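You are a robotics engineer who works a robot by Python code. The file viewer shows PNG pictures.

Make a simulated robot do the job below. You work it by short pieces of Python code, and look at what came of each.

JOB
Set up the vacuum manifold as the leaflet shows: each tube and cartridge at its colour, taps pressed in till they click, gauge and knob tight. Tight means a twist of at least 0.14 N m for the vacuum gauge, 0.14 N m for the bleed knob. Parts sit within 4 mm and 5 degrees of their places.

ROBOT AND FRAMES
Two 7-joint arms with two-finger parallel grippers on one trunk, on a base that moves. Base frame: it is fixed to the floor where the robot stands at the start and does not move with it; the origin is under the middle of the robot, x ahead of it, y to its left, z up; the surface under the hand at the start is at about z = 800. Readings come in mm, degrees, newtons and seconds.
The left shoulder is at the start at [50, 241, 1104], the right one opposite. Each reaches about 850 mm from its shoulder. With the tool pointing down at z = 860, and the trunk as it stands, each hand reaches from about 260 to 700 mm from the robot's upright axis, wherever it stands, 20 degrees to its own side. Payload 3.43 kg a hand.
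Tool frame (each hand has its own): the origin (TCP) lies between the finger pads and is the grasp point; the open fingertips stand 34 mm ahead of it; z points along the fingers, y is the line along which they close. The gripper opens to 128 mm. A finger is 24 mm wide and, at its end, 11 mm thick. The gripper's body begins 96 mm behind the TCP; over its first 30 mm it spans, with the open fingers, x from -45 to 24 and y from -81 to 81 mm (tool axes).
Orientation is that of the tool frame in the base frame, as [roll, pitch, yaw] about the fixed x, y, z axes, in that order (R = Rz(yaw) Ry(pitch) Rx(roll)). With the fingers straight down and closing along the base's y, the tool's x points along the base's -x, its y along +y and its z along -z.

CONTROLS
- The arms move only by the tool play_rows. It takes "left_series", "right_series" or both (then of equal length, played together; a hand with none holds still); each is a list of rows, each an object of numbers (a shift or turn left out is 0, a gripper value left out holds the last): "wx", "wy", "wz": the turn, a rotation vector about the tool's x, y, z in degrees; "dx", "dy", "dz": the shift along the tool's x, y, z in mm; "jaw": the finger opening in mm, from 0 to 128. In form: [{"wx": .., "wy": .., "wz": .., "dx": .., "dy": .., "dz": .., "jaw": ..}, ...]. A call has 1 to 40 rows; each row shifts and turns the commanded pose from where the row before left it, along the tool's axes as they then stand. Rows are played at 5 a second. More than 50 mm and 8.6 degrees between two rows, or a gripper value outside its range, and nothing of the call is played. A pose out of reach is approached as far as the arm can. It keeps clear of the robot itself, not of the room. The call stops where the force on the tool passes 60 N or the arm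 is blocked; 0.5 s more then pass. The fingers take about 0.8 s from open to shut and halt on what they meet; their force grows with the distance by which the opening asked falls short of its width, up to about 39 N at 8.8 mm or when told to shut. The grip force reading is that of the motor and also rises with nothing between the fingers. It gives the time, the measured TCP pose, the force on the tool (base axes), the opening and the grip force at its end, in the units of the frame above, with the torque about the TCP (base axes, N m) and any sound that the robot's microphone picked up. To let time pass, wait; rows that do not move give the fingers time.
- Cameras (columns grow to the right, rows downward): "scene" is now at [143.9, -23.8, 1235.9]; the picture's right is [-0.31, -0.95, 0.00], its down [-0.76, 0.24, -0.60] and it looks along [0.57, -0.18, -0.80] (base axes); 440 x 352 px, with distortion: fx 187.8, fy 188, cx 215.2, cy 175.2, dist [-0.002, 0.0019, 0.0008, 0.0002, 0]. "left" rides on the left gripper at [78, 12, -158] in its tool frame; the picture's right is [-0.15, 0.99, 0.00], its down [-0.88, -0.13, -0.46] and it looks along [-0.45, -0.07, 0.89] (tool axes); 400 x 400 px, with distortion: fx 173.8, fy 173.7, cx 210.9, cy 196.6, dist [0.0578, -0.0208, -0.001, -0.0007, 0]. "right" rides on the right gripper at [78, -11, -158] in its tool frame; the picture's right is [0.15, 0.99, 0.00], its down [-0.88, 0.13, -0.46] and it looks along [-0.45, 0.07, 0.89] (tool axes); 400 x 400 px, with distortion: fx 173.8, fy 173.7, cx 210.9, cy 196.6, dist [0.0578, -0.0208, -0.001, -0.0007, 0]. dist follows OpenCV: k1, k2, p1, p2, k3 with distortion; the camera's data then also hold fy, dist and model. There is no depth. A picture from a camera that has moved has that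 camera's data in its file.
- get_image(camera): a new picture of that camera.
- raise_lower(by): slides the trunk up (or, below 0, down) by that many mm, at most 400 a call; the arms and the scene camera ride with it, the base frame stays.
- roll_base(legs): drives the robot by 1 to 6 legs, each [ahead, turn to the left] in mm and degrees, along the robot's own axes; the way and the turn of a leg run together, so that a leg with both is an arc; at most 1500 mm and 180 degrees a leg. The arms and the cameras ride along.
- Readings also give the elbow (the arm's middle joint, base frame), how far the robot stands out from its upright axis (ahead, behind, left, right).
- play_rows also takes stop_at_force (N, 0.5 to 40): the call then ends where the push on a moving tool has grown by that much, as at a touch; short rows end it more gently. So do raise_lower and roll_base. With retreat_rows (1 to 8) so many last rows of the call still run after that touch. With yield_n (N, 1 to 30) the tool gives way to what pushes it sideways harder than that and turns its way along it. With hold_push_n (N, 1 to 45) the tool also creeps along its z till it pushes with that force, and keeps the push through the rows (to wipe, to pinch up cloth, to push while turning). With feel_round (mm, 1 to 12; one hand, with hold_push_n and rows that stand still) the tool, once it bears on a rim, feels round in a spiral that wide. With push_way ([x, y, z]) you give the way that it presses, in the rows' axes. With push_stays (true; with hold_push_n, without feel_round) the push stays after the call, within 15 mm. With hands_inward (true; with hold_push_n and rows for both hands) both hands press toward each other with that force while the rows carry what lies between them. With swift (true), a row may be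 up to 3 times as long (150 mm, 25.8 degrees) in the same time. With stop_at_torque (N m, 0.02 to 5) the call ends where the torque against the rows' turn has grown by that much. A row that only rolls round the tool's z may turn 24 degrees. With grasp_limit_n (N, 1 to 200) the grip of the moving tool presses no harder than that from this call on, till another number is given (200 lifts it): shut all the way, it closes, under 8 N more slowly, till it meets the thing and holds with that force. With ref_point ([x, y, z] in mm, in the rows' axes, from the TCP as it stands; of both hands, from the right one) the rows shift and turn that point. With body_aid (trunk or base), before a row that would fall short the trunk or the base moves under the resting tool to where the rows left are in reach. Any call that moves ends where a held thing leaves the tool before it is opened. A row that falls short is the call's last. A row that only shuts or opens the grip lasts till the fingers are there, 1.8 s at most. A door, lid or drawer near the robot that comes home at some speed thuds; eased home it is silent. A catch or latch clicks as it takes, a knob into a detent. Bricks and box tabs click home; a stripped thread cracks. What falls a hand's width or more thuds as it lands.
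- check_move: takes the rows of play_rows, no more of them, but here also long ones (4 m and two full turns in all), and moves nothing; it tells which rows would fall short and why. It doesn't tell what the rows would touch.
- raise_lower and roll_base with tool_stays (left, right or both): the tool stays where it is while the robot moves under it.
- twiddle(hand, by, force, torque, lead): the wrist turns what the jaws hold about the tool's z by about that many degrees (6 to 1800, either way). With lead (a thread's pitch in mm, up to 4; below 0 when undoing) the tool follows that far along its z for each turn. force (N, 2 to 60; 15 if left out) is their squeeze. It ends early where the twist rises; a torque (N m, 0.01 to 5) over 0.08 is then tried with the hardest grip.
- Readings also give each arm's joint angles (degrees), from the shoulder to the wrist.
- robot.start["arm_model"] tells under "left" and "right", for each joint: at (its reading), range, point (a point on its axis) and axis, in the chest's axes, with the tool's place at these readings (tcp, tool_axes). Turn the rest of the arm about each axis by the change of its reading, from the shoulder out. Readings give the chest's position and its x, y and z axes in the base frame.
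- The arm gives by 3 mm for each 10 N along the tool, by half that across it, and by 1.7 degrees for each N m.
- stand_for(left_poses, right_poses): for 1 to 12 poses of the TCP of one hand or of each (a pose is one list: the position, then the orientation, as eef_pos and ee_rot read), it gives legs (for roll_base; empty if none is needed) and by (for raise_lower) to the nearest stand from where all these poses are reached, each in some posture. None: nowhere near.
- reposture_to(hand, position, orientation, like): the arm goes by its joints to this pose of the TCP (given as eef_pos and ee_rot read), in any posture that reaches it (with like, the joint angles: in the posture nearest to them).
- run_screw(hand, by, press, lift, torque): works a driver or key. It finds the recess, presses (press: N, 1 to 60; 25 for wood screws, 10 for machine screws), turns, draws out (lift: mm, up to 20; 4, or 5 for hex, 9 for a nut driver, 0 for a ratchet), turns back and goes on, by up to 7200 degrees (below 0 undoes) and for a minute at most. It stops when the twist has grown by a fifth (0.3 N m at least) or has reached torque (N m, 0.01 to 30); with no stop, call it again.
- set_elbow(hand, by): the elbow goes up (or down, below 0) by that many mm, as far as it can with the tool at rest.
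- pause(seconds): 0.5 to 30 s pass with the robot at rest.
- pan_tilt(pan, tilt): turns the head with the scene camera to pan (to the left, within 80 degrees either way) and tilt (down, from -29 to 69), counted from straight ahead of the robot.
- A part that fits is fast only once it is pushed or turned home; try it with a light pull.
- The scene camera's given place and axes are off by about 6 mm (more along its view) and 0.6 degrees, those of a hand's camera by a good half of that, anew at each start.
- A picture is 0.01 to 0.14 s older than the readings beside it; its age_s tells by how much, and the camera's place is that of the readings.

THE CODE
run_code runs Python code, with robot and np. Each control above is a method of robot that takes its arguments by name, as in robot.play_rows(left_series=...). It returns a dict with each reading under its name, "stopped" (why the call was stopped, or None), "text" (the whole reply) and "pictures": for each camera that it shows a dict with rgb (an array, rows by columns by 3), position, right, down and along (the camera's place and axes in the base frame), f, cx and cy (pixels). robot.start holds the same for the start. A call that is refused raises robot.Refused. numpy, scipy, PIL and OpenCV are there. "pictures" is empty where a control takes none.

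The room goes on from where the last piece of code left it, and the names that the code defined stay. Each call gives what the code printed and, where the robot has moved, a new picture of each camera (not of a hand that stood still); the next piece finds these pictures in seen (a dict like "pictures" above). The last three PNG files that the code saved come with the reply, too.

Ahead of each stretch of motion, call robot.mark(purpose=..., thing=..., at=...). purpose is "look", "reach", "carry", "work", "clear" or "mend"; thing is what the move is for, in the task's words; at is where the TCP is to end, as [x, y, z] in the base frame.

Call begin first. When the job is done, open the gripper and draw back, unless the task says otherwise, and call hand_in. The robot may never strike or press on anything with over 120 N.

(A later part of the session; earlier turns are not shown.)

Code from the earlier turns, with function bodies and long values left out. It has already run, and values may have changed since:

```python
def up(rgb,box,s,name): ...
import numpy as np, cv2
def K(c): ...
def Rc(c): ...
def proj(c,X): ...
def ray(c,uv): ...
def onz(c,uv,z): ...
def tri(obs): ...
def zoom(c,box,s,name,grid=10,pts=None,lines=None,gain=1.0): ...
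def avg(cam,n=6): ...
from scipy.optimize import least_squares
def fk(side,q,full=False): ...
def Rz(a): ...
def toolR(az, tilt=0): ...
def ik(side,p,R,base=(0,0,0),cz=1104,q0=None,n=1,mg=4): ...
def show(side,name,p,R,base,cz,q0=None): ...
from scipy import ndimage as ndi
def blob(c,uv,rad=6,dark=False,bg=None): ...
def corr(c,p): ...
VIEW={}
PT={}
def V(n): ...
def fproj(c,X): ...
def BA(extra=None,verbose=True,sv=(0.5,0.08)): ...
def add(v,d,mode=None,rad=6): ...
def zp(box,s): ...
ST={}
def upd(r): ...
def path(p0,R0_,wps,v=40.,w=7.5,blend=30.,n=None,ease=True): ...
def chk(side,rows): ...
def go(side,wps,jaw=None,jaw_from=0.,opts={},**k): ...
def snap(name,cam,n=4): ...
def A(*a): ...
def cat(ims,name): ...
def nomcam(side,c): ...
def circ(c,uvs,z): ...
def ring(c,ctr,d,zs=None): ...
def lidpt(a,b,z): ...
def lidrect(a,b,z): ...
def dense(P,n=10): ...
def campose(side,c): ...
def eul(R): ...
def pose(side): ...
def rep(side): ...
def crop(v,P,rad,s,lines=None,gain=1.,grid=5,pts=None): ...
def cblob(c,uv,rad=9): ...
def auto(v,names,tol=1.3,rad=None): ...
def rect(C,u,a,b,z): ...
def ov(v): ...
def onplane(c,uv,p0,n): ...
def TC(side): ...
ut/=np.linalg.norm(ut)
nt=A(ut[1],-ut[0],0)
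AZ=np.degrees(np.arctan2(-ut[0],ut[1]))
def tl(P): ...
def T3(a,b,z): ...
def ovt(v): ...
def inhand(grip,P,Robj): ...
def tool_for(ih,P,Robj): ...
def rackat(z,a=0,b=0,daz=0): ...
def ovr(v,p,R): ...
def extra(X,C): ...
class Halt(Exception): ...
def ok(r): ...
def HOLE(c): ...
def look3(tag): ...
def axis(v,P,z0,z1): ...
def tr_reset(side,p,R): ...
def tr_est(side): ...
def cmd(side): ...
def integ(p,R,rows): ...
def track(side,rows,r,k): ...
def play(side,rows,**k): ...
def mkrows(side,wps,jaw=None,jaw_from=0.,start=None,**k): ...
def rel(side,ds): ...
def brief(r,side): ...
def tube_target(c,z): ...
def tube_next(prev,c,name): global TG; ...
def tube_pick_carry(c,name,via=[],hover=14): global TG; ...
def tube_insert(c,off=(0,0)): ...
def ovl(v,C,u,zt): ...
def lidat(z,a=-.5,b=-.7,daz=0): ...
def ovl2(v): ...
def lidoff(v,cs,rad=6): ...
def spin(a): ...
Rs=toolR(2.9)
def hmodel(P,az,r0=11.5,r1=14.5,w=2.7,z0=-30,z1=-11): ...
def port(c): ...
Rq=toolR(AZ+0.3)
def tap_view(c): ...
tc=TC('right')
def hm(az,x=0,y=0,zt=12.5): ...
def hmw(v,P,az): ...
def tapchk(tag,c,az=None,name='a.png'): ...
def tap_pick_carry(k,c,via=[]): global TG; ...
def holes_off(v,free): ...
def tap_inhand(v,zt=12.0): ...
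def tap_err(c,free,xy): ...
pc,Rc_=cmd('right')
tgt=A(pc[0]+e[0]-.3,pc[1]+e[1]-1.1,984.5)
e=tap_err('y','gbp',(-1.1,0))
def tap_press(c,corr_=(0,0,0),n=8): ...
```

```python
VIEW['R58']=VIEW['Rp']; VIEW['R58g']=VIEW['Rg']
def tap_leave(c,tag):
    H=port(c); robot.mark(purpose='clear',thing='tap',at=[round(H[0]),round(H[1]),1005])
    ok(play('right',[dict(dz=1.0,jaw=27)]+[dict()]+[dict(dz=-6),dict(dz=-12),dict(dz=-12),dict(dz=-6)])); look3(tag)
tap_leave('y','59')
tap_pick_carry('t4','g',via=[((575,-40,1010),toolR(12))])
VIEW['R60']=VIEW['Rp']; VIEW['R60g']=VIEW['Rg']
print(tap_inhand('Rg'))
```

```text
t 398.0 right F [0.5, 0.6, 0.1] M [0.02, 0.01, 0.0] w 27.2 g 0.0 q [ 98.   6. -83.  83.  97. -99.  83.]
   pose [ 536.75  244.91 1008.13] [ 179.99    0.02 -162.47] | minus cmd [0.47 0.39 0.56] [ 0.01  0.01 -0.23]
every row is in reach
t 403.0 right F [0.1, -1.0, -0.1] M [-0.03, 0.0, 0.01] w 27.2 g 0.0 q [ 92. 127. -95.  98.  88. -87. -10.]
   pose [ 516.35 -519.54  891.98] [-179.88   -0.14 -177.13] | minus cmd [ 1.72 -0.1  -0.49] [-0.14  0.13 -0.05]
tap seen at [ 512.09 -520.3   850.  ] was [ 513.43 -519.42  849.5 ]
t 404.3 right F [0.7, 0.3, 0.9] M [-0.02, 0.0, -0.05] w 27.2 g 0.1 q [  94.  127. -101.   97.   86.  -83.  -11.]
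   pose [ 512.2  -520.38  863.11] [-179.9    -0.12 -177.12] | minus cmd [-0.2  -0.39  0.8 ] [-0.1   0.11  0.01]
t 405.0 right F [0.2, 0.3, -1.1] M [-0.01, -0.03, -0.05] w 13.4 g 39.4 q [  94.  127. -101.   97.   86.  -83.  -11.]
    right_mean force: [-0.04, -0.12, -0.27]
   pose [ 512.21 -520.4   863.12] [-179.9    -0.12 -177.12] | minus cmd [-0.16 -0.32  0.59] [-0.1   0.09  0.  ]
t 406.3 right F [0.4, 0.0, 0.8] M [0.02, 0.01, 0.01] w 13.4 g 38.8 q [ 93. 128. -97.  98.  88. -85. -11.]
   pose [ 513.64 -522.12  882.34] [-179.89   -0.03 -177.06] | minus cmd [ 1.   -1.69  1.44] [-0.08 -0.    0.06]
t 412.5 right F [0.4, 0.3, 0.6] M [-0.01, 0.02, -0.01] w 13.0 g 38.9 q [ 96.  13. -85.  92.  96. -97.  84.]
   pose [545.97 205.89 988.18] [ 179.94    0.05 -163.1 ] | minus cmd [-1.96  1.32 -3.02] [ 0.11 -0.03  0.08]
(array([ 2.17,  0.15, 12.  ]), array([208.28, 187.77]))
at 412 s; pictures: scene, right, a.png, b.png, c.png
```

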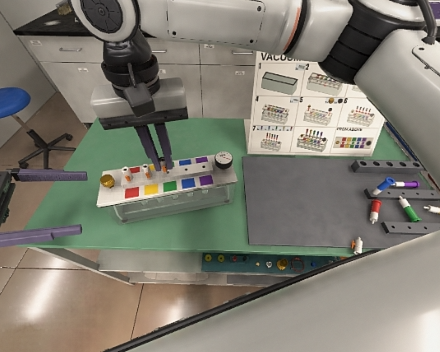

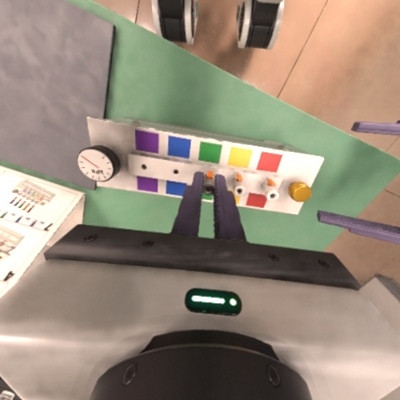

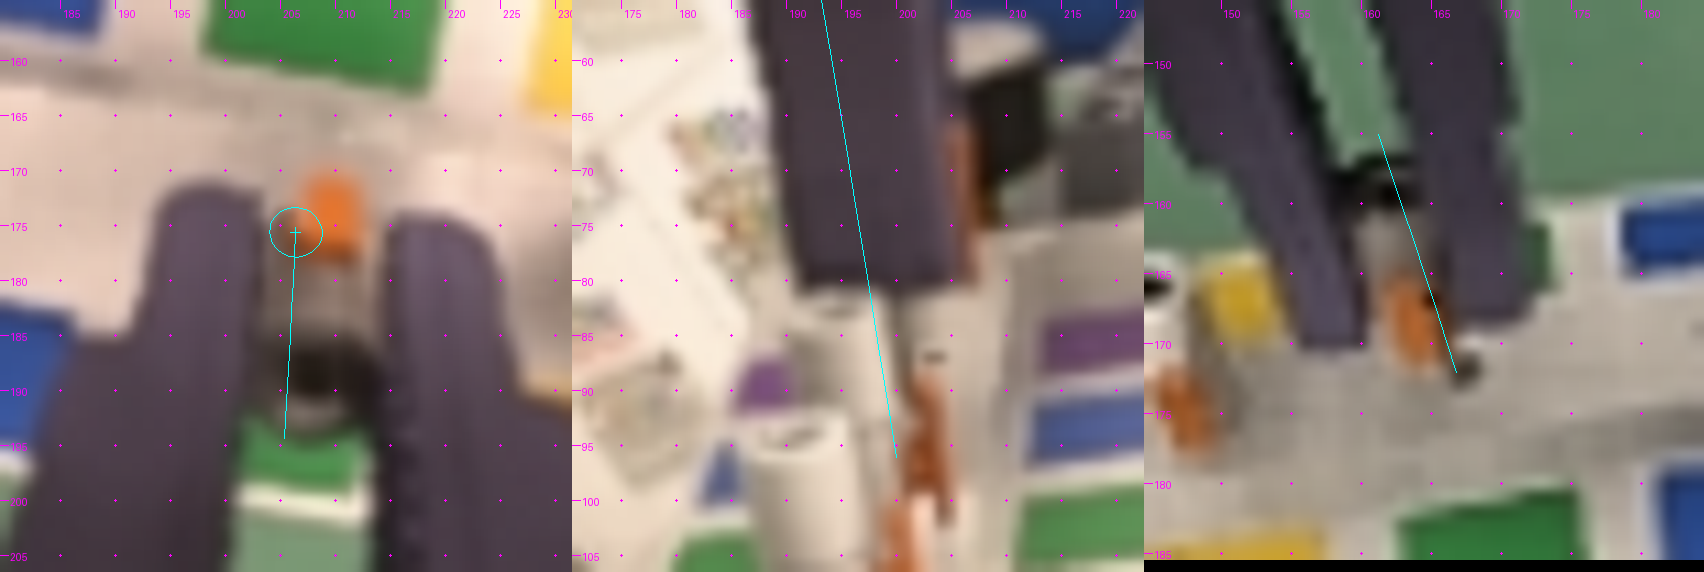

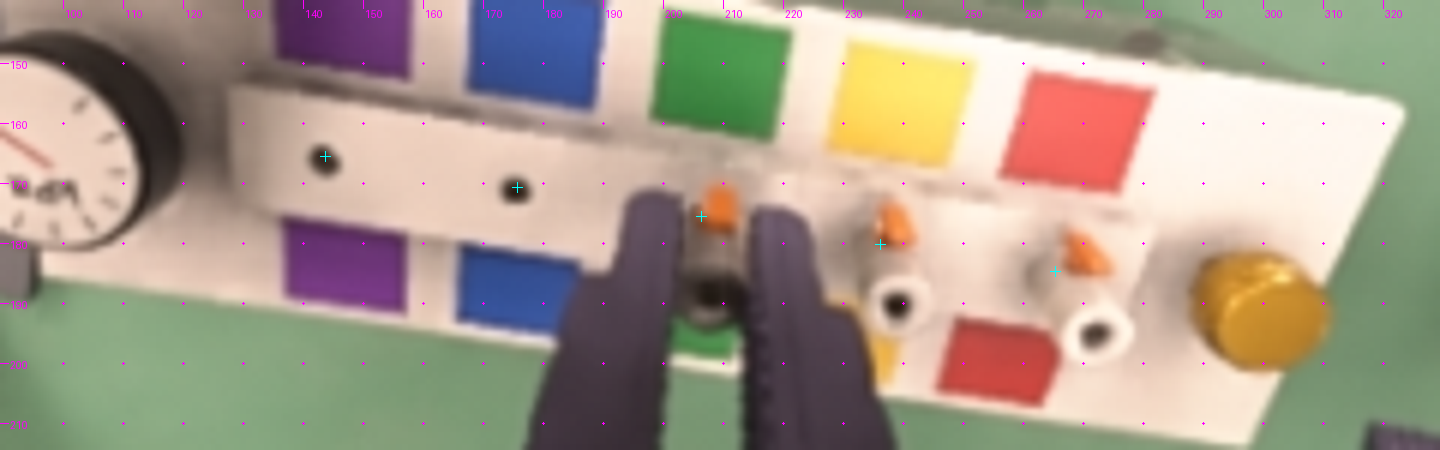

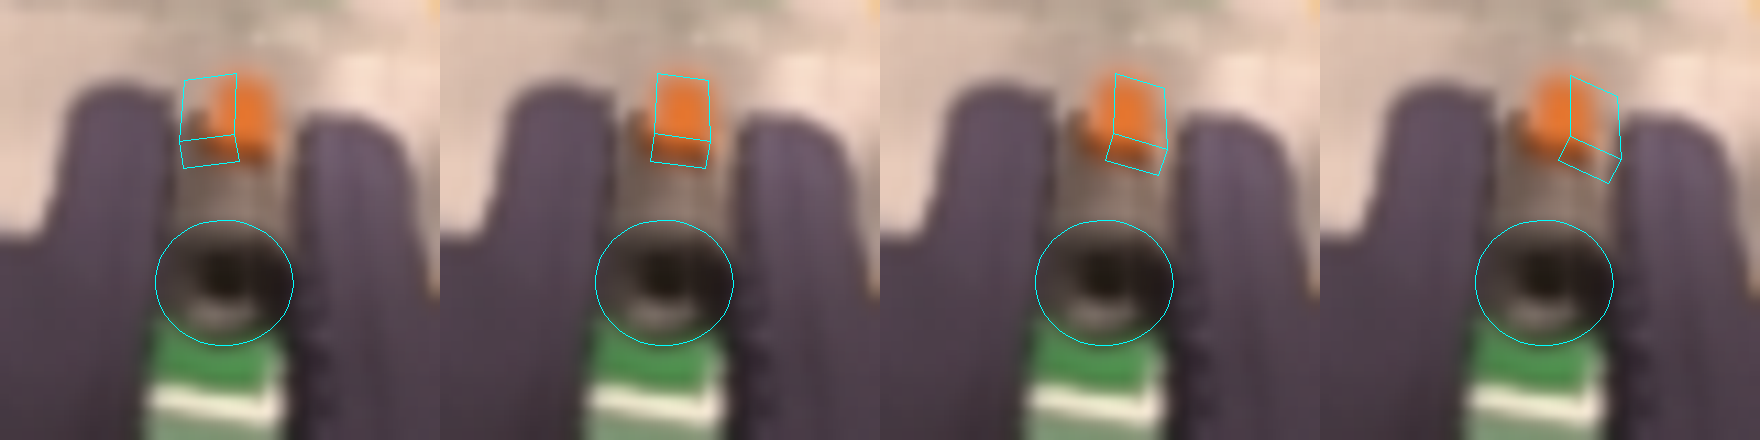

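```python
e=tap_err('g','bp',(0.5,0))
pc,Rc_=cmd('right'); tgt=A(pc[0]+e[0]*.85,pc[1]+e[1]*.85,pc[2]-3.2)
ok(play('right',mkrows('right',[(tgt,toolR(AZ+1.5))],n=3))); tap_view('g'); e=tap_err('g','bp',(0.5,0))
```

```text
holes [[0.9, -0.0], [1.0, 0.0]] port - tip [ 3.98 -1.52 -5.78] u,n -2.59 3.39
t 413.3 right F [0.5, 0.1, -0.1] M [0.03, 0.02, -0.02] w 13.0 g 39.0 q [ 96.  14. -85.  92.  96. -97.  83.]
   pose [550.82 203.01 986.85] [-179.92   -0.03 -162.15] | minus cmd [-0.26 -0.27 -0.83] [-0.06  0.02 -0.17]
holes [[1.1, -0.8], [1.5, -0.6]] port - tip [-0.49  0.8  -4.45] u,n 0.91 -0.25
at 413 s; pictures: scene, right, a.png, b.png
```

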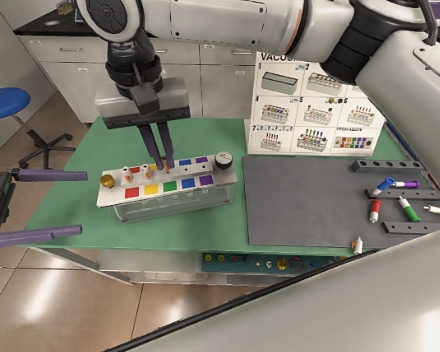

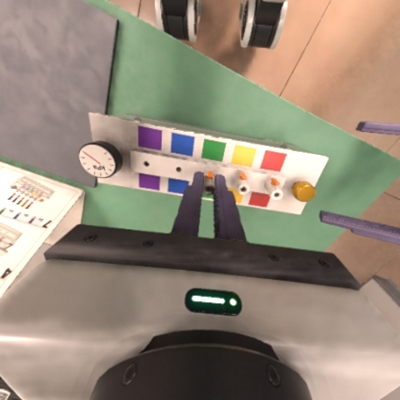

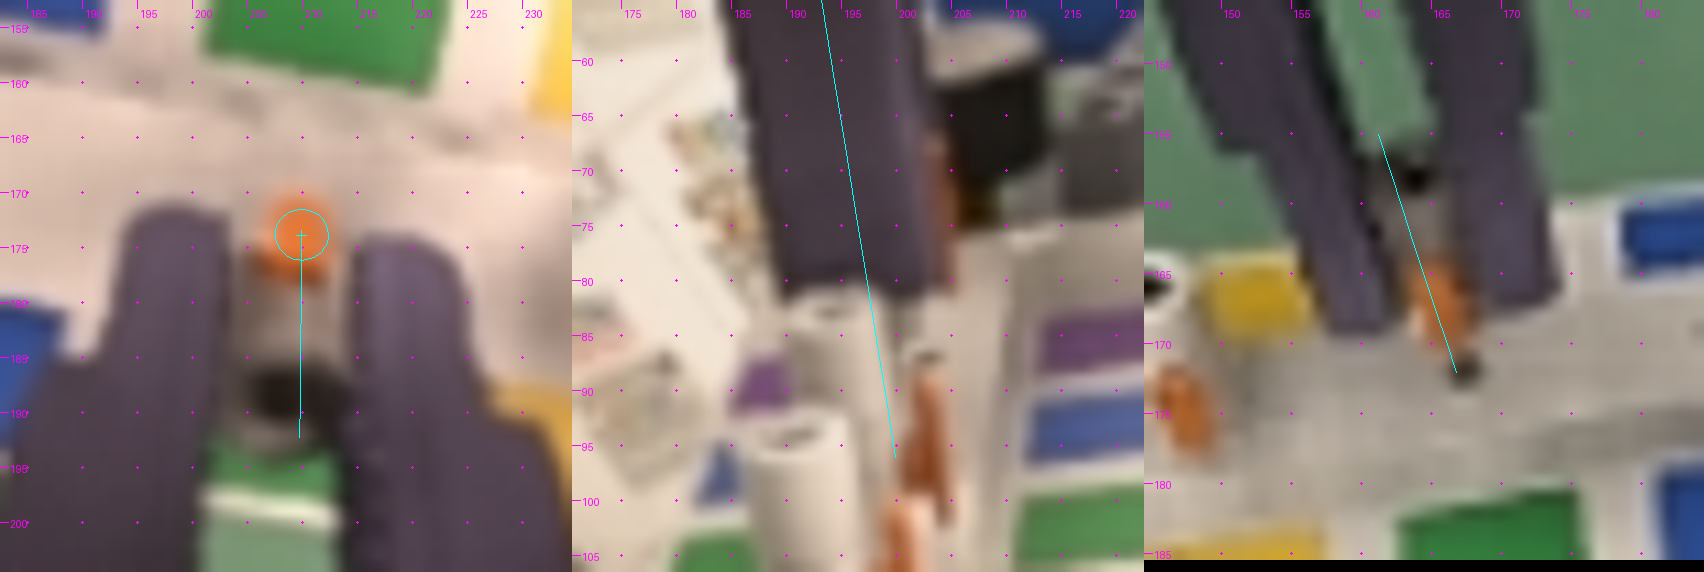

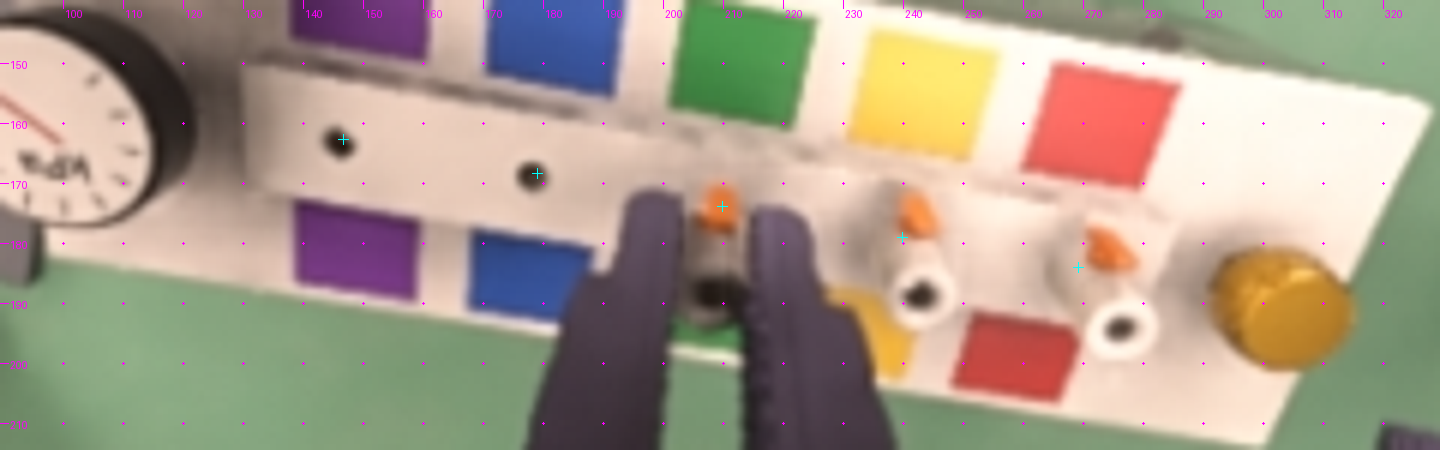

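```python
r=tap_press('g',A(-.3,.7,0),n=9)
if r['right_mean force'][2]>-1.5: raise Halt('pull')
tap_leave('g','61'); tapchk('61','g')
```

```text
t 415.7 right F [0.9, 0.1, 0.6] M [-0.08, 0.02, 0.02] w 13.0 g 39.1 q [ 95.  14. -86.  92.  95. -96.  83.]
    heard: snap
    stopped in row 10 (right hand): the force on the tool changed by as much as was asked; the commanded pose now lies on the row's line, as far along as the tool got
   pose [550.42 204.02 972.04] [-179.76   -0.08 -162.18] | minus cmd [0. 0. 0.] [-0.21  0.03 -0.19]
t 416.6 right F [-0.2, -0.2, -5.4] M [-0.1, 0.01, 0.07] w 13.0 g 39.1 q [ 95.  14. -86.  92.  95. -96.  83.]
    right_mean force: [0.26, 0.14, -4.66]
   pose [550.57 203.85 972.02] [-179.75   -0.1  -162.13] | minus cmd [ 0.15 -0.18 -1.32] [-0.23  0.03 -0.13]
t 419.2 right F [0.5, -0.6, 0.4] M [0.01, 0.01, -0.02] w 27.3 g 0.1 q [ 98.  13. -83.  90.  98. -99.  82.]
   pose [ 550.51  203.03 1007.68] [-179.8    -0.06 -162.1 ] | minus cmd [ 0.05 -0.51 -0.33] [-0.17  0.01 -0.11]
at 419 s; pictures: scene, right, a.png
```

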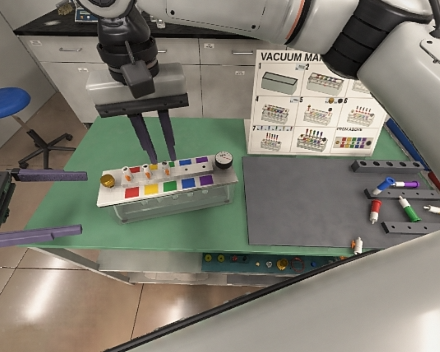

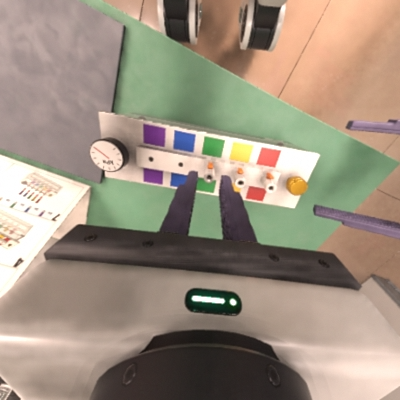

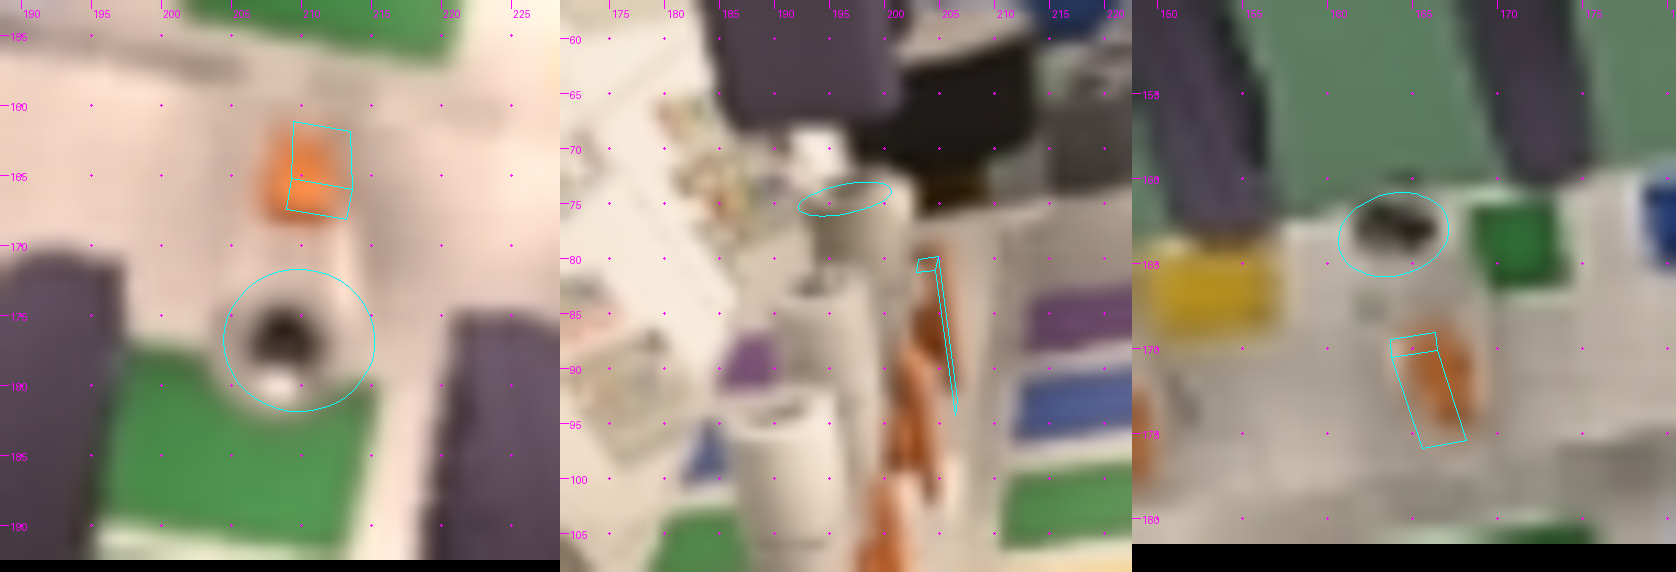

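```python
for v in ['R58','R58g','R60','R60g','R56']: print(v,V(v)['position'].round(1))
zoom(VIEW['R58'][1],(90,60,400,260),5,'a.png',gain=1.2)
zoom(VIEW['R60'][1],(120,60,400,260),5,'b.png',gain=1.2)
zoom(VIEW['S61'][1],(330,150,440,270),9,'c.png',gain=1.2)
```

```text
R58 [ 427.6 -452.2 1055.2]
R58g [ 428.2 -452.2 1025.9]
R60 [ 436.9 -532.5 1056.2]
R60g [ 432.7 -533.4 1027.3]
R56 [ 429.5 -413.2 1056.8]
at 419 s; pictures: a.png, b.png, c.png
```

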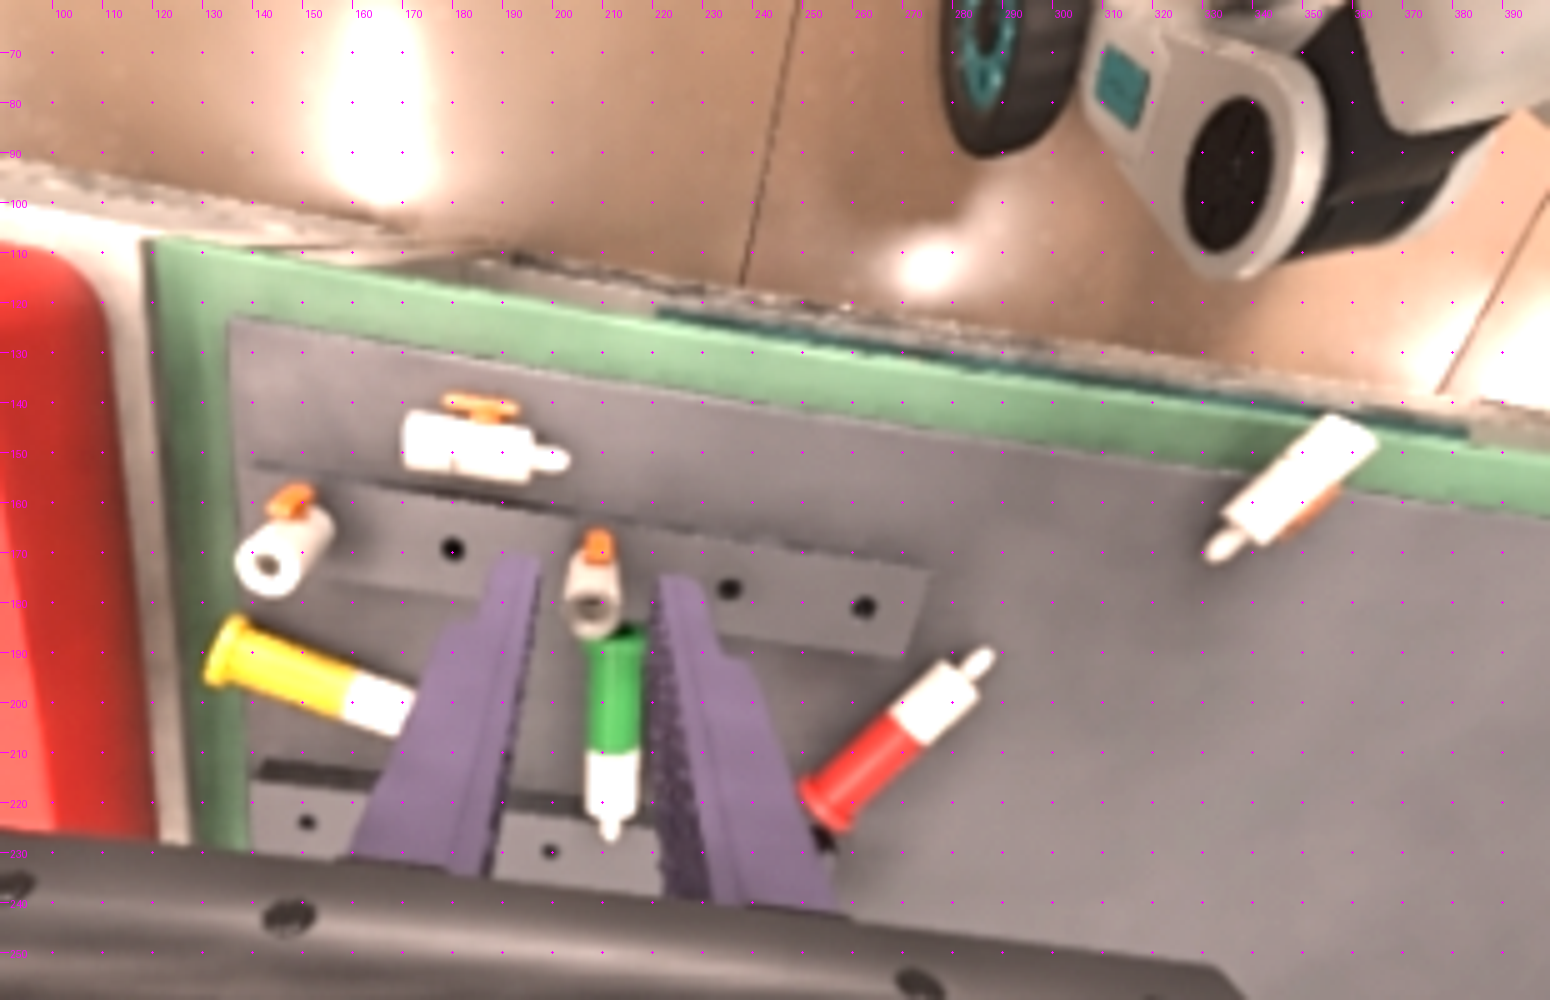

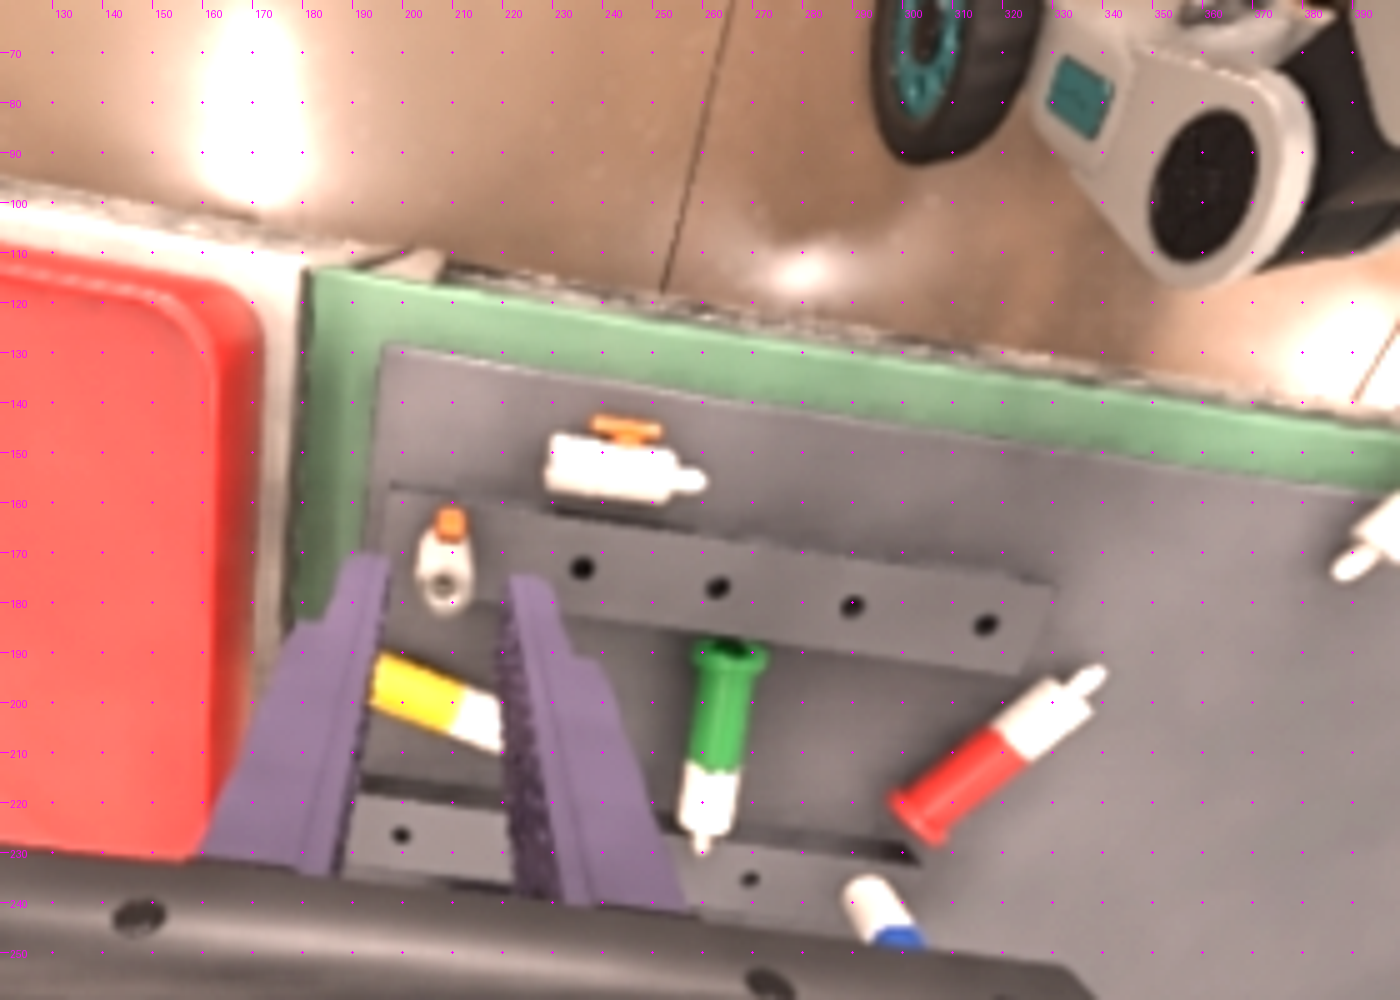

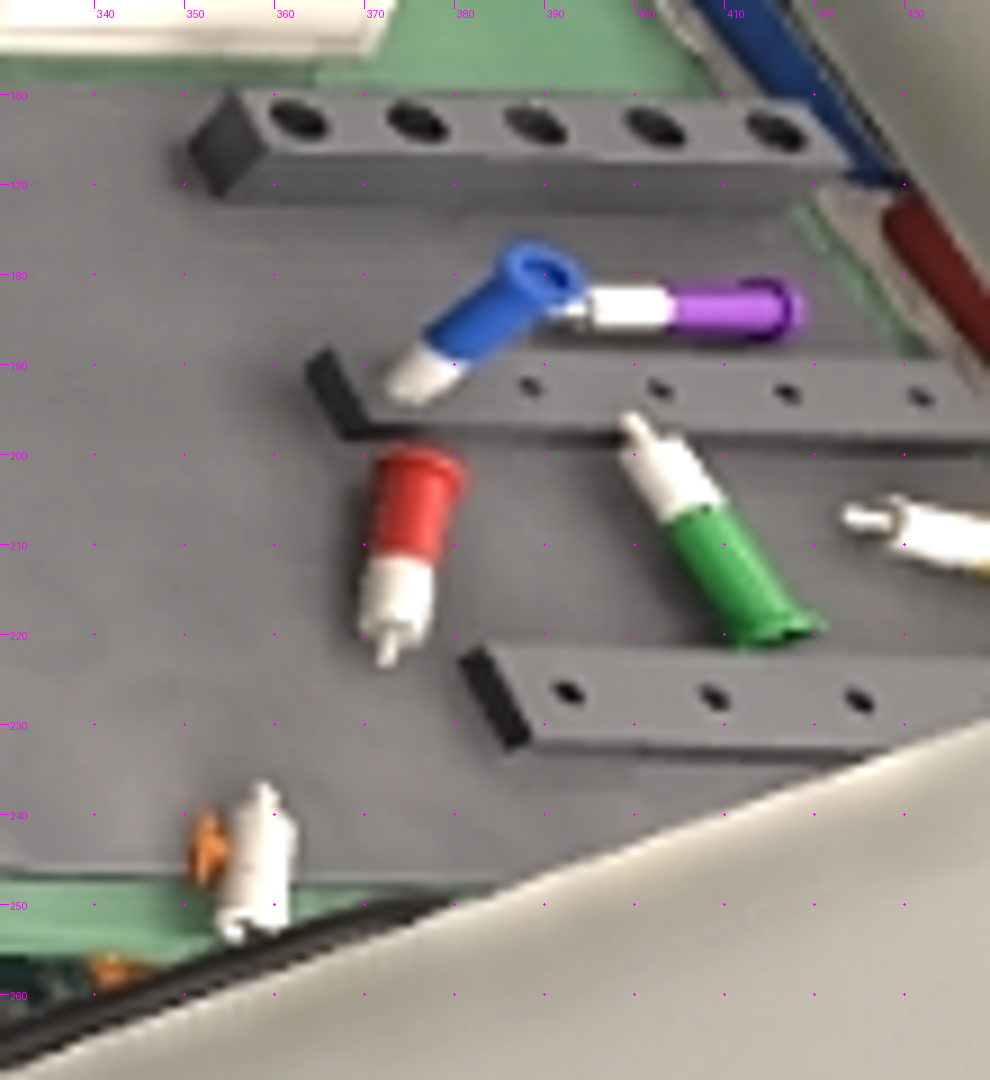

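```python
def seen_in(P,mx=420):
    out=[]
    for v in VIEW:
        c=V(v); Y=Rc(c)@(P-c['position'])
        if Y[2]<=0: continue
        u,w=proj(c,P)[0]; Hh,Ww=c['rgb'].shape[:2]
        if 10<u<Ww-10 and 10<w<Hh-10 and (v[0]=='S' or w<225 or u<40 or u>370) and np.linalg.norm(Y)<mx: out.append((v,int(np.linalg.norm(Y)),int(u),int(w)))
    return out
print(seen_in(A(450,-245,814)))
PA=A(452,-245,814)
cat([crop(v,PA,22,9) for v in ('R58','R56','R43','R44')],'a.png')
cat([crop(v,PA,22,9) for v in ('R12','R0','L8','S61')],'b.png')
```

```text
[('L8', 262, 144, 156), ('L9', 222, 127, 165), ('L10', 327, 149, 144), ('R12', 267, 314, 122), ('R13', 293, 304, 120), ('R43', 209, 278, 131), ('R44', 212, 274, 129), ('R45', 220, 270, 128), ('R56', 296, 328, 150), ('R58', 318, 356, 157), ('R58g', 297, 375, 162)]
at 419 s; pictures: a.png, b.png
```

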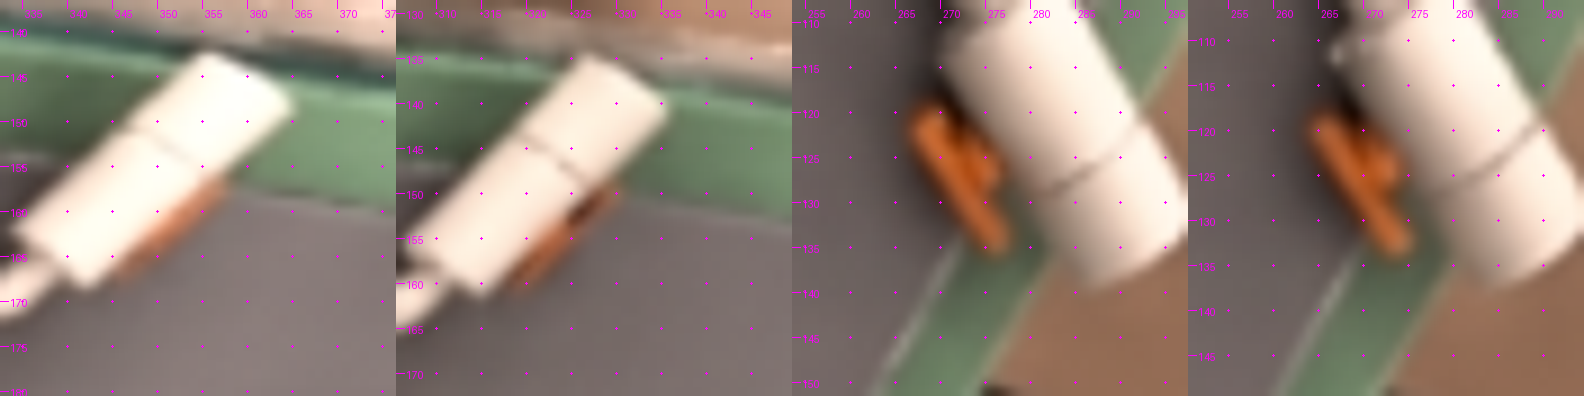

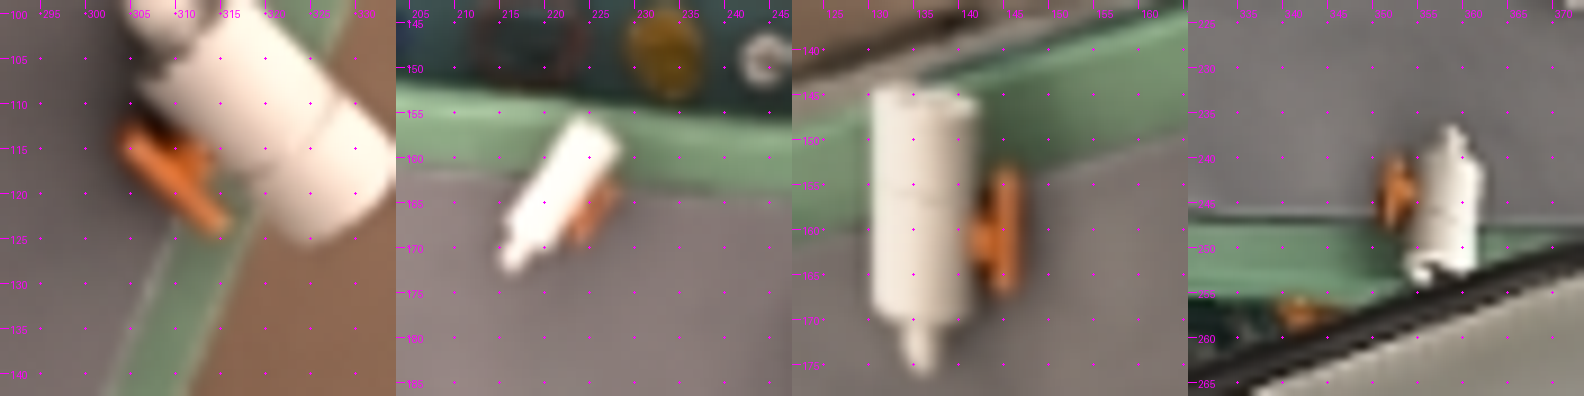

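```python
src6='''
def frame_of(a,roll=0):
    a=np.array(a,float); a/=np.linalg.norm(a); l=np.cross([0,0,1.],a) if abs(a[2])<.95 else np.cross([1.,0,0],a); l/=np.linalg.norm(l); u=np.cross(a,l)
    r=np.radians(roll); return a,l*np.cos(r)+u*np.sin(r),-l*np.sin(r)+u*np.cos(r)
def dirv(hd,pitch=0): return A(np.cos(np.radians(hd))*np.cos(np.radians(pitch)),np.sin(np.radians(hd))*np.cos(np.radians(pitch)),np.sin(np.radians(pitch)))
TH=np.linspace(0,2*np.pi,33)
def cyl(P,a,s0,s1,d0,d1=None):
    a,l,u=frame_of(a); d1=d0 if d1 is None else d1; c=np.outer(np.cos(TH),l)+np.outer(np.sin(TH),u)
    return np.r_[P+a*s0+c*d0/2,P+a*s1+c*d1/2]
def hull(c,X):
    p=fproj(c,X).astype(np.float32); h=cv2.convexHull(p).reshape(-1,2); return np.r_[h,h[:1]]
TAPD=dict(L=33.5,D=14.,T=44.5,d=6.3)
def tap_parts(P,a,h):
    a=np.array(a,float); h=np.array(h,float); f=np.cross(a,h); m=TAPD
    box=A(*[P+a*s+h*r+f*w for s in(10,29) for r in(9.3,12.3) for w in(-2.9,2.9)])
    return [cyl(P,a,0,m['L'],m['D']),np.r_[cyl(P,a,m['L'],m['T']-2.5,m['d']),cyl(P,a,m['T']-2.5,m['T'],m['d'],2.5)],box]
def draw(c,parts): return [hull(c,X) for X in parts]
def edge_fit(views,partsf,x0,sig,use=None,iters=4,rng=2.0,verbose=True):
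    # fit parameters so that model outlines lie on the strongest nearby picture edges
    x=np.array(x0,float); G={v:ndi.gaussian_filter(VIEW[v][1]['rgb'].astype(float),(.5,.5,0)) for v in views}; Cs={v:V(v) for v in views}
    for it in range(iters):
        parts=partsf(x); obs=[]
        for v in views:
            Hs=[hull(Cs[v],X) for X in parts]
            for k,Hh in enumerate(Hs):
                if use is not None and k not in use: continue
                ctr=Hh[:-1].mean(0); seg=np.linalg.norm(np.diff(Hh,axis=0),axis=1); S=np.r_[0,np.cumsum(seg)]
                for s in np.arange(0,S[-1],1.0):
                    f=lambda s:A(np.interp(s%S[-1],S,Hh[:,0]),np.interp(s%S[-1],S,Hh[:,1])); p=f(s); t=f(s+.6)-f(s-.6)
                    if np.linalg.norm(t)<1.15: continue
                    n=A(t[1],-t[0])/np.linalg.norm(t); n*=np.sign(n@(p-ctr))
                    if any(j!=k and cv2.pointPolygonTest(Hs[j].astype(np.float32),tuple(map(float,p+n*.7)),True)>-.8 for j in range(len(Hs))): continue
                    ts=np.arange(-rng-.5,rng+.51,.25); q=p+np.outer(ts,n); val=np.stack([ndi.map_coordinates(G[v][...,ch],[q[:,1],q[:,0]],order=1) for ch in range(3)],1)
                    g=np.linalg.norm(val[4:]-val[:-4],axis=1); i=g.argmax()
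                    if g[i]<28 or i in(0,len(g)-1): continue
                    w=np.maximum(g-g[i]*.6,0); obs.append((v,k,p+n*(ts[2:-2]@w/w.sum())))
        keys=sorted({(v,k) for v,k,_ in obs}); Q={key:A(*[p for v,k,p in obs if (v,k)==key]) for key in keys}
        def res(y):
            parts=partsf(y); r=[]
            for (v,k) in keys:
                Hh=hull(Cs[v],parts[k]).astype(float); d=np.diff(Hh,axis=0); L=np.linalg.norm(d,axis=1); m=L>1e-4; n=np.c_[d[m,1],-d[m,0]]/L[m,None]; o=Hh[:-1][m]; n*=np.sign(((o-o.mean(0))*n).sum(1))[:,None]
                r.append(((Q[(v,k)]@n.T)-(o*n).sum(1)).max(1)/.5)
            return np.r_[np.concatenate(r),(y-x0)/sig]
        s=least_squares(res,x,loss='soft_l1',diff_step=None,x_scale=1.,jac=lambda y:np.array([(res(y+np.eye(len(y))[i]*.05)-res(y-np.eye(len(y))[i]*.05))/.1 for i in range(len(y))]).T,max_nfev=12); x=s.x
    if verbose: print(np.round(x,2),'n',len(obs),'rms',np.sqrt(np.mean(s.fun**2)).round(2))
    return x
def lytap(x):
    a,l,u=frame_of(dirv(x[3],x[4]),x[5]); return tap_parts(A(*x[:3]),a,l)
'''
open('h6.py','w').write(src6); exec(src6)
for v,a,b in (('L8',(136.5,146.2),(135.7,176)),('R58',(359.5,145.5),(331,171.5)),('R56',(330.5,137.5),(303.5,164.5))):
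    print(v,onz(V(v),a,814.3),onz(V(v),b,814.3))
print(tri([(V('L8'),(135.7,176)),(V('R58'),(331,171.5)),(V('R56'),(303.5,164.5))]))
for v in ('R43','R44','R12'): print(v,V(v)['position'])
```

```text
L8 [ 435.59 -249.42  814.3 ] [ 474.02 -268.19  814.3 ]
R58 [ 434.62 -251.03  814.3 ] [ 474.42 -268.69  814.3 ]
R56 [ 434.39 -251.62  814.3 ] [ 474.59 -269.68  814.3 ]
(array([ 474.51, -268.69,  813.52]), [0.3, 0.5, 0.5])
R43 [ 524.52 -235.69 1009.88]
R44 [ 521.51 -235.58 1013.58]
R12 [ 578.84 -237.78 1048.38]
at 419 s; pictures: none, as the robot has not moved
```

```python
XA=edge_fit(['L8','L9','R58','R56','R43','R44'],lytap,A(434.5,-250.5,814.3,-24.5,0,-15),A(3,3,1,5,1.5,20))
cat([crop(v,A(*XA[:3])+dirv(XA[3])*22,28,7,lines=draw(V(v),lytap(XA)),grid=0) for v in ('L8','R58','R43','R56')],'a.png')
XB=edge_fit(['R58','R58g','R60','R60g','R56'],lytap,A(485.4,-496.7,814.5,94.3,0,-15),A(3,3,1,5,1.5,20))
cat([crop(v,A(*XB[:3])+dirv(XB[3])*22,24,8,lines=draw(V(v),lytap(XB)),grid=0) for v in ('R58','R58g','R60g','R56')],'b.png')
```

```text
[ 434.37 -248.67  812.43  -25.31    0.71  -44.8 ] n 446 rms 1.23
[ 485.03 -495.51  812.98   93.53   -3.03   -2.22] n 377 rms 1.27
at 419 s; pictures: a.png, b.png
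```

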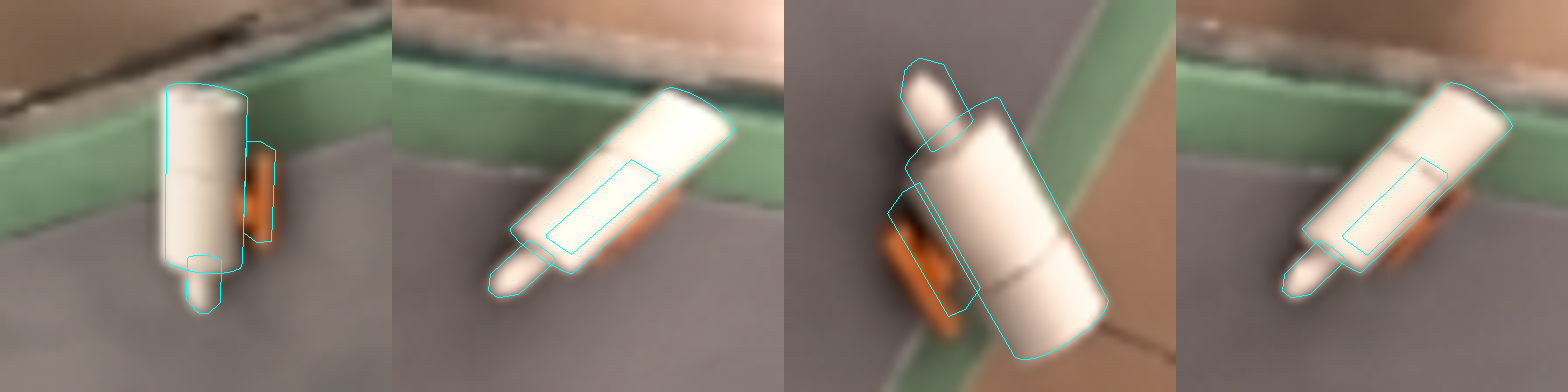

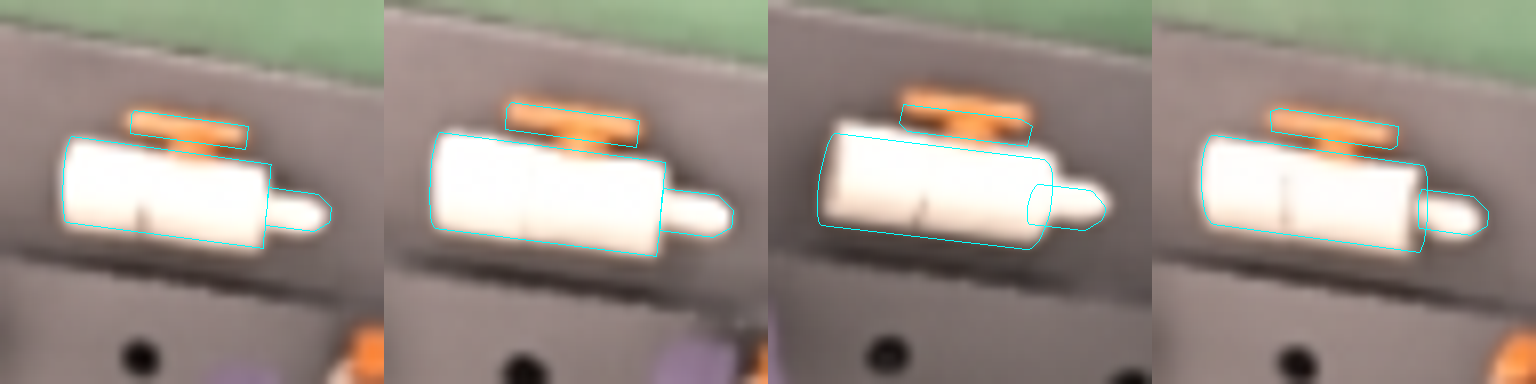

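```python
for nm_,P in (('red',A(545,-330,815)),('green',A(560,-430,815)),('yel',A(555,-510,815)),('pur',A(650,-460,815))): print(nm_,seen_in(P,360))
cat([crop(v,A(548,-335,815),32,7,gain=1.1) for v in ('R58','R56','R21')],'a.png')
cat([crop(v,A(560,-430,815),28,8,gain=1.1) for v in ('R58','R60','R21')],'b.png')
cat([crop(v,A(555,-510,815),28,8,gain=1.1) for v in ('R58','R56','R21')],'c.png')
```

```text
red [('L8', 330, 118, 224), ('R13', 280, 258, 15), ('R21', 349, 290, 188), ('R25', 265, 385, 19), ('R26', 265, 389, 17), ('R27', 290, 366, 29), ('R56', 280, 247, 200), ('Rg', 314, 332, 222), ('Rp', 332, 321, 209), ('R58', 293, 271, 206), ('R58g', 270, 278, 215), ('R60', 332, 321, 209), ('R60g', 314, 332, 222)]
green [('R21', 327, 308, 128), ('R25', 308, 308, 42), ('R26', 309, 296, 63), ('R45', 287, 230, 78), ('R56', 275, 183, 197), ('Rg', 268, 262, 219), ('Rp', 289, 258, 207), ('R58', 275, 207, 203), ('R58g', 249, 207, 212), ('R60', 289, 258, 207), ('R60g', 268, 262, 219)]
yel [('R21', 340, 340, 64), ('R56', 289, 129, 185), ('Rg', 246, 209, 207), ('Rp', 269, 209, 195), ('R58', 277, 156, 191), ('R58g', 252, 150, 199), ('R60', 269, 209, 195), ('R60g', 246, 209, 207)]
pur [('R21', 297, 258, 92), ('R27', 329, 243, 67)]
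at 419 s; pictures: a.png, b.png, c.png
```

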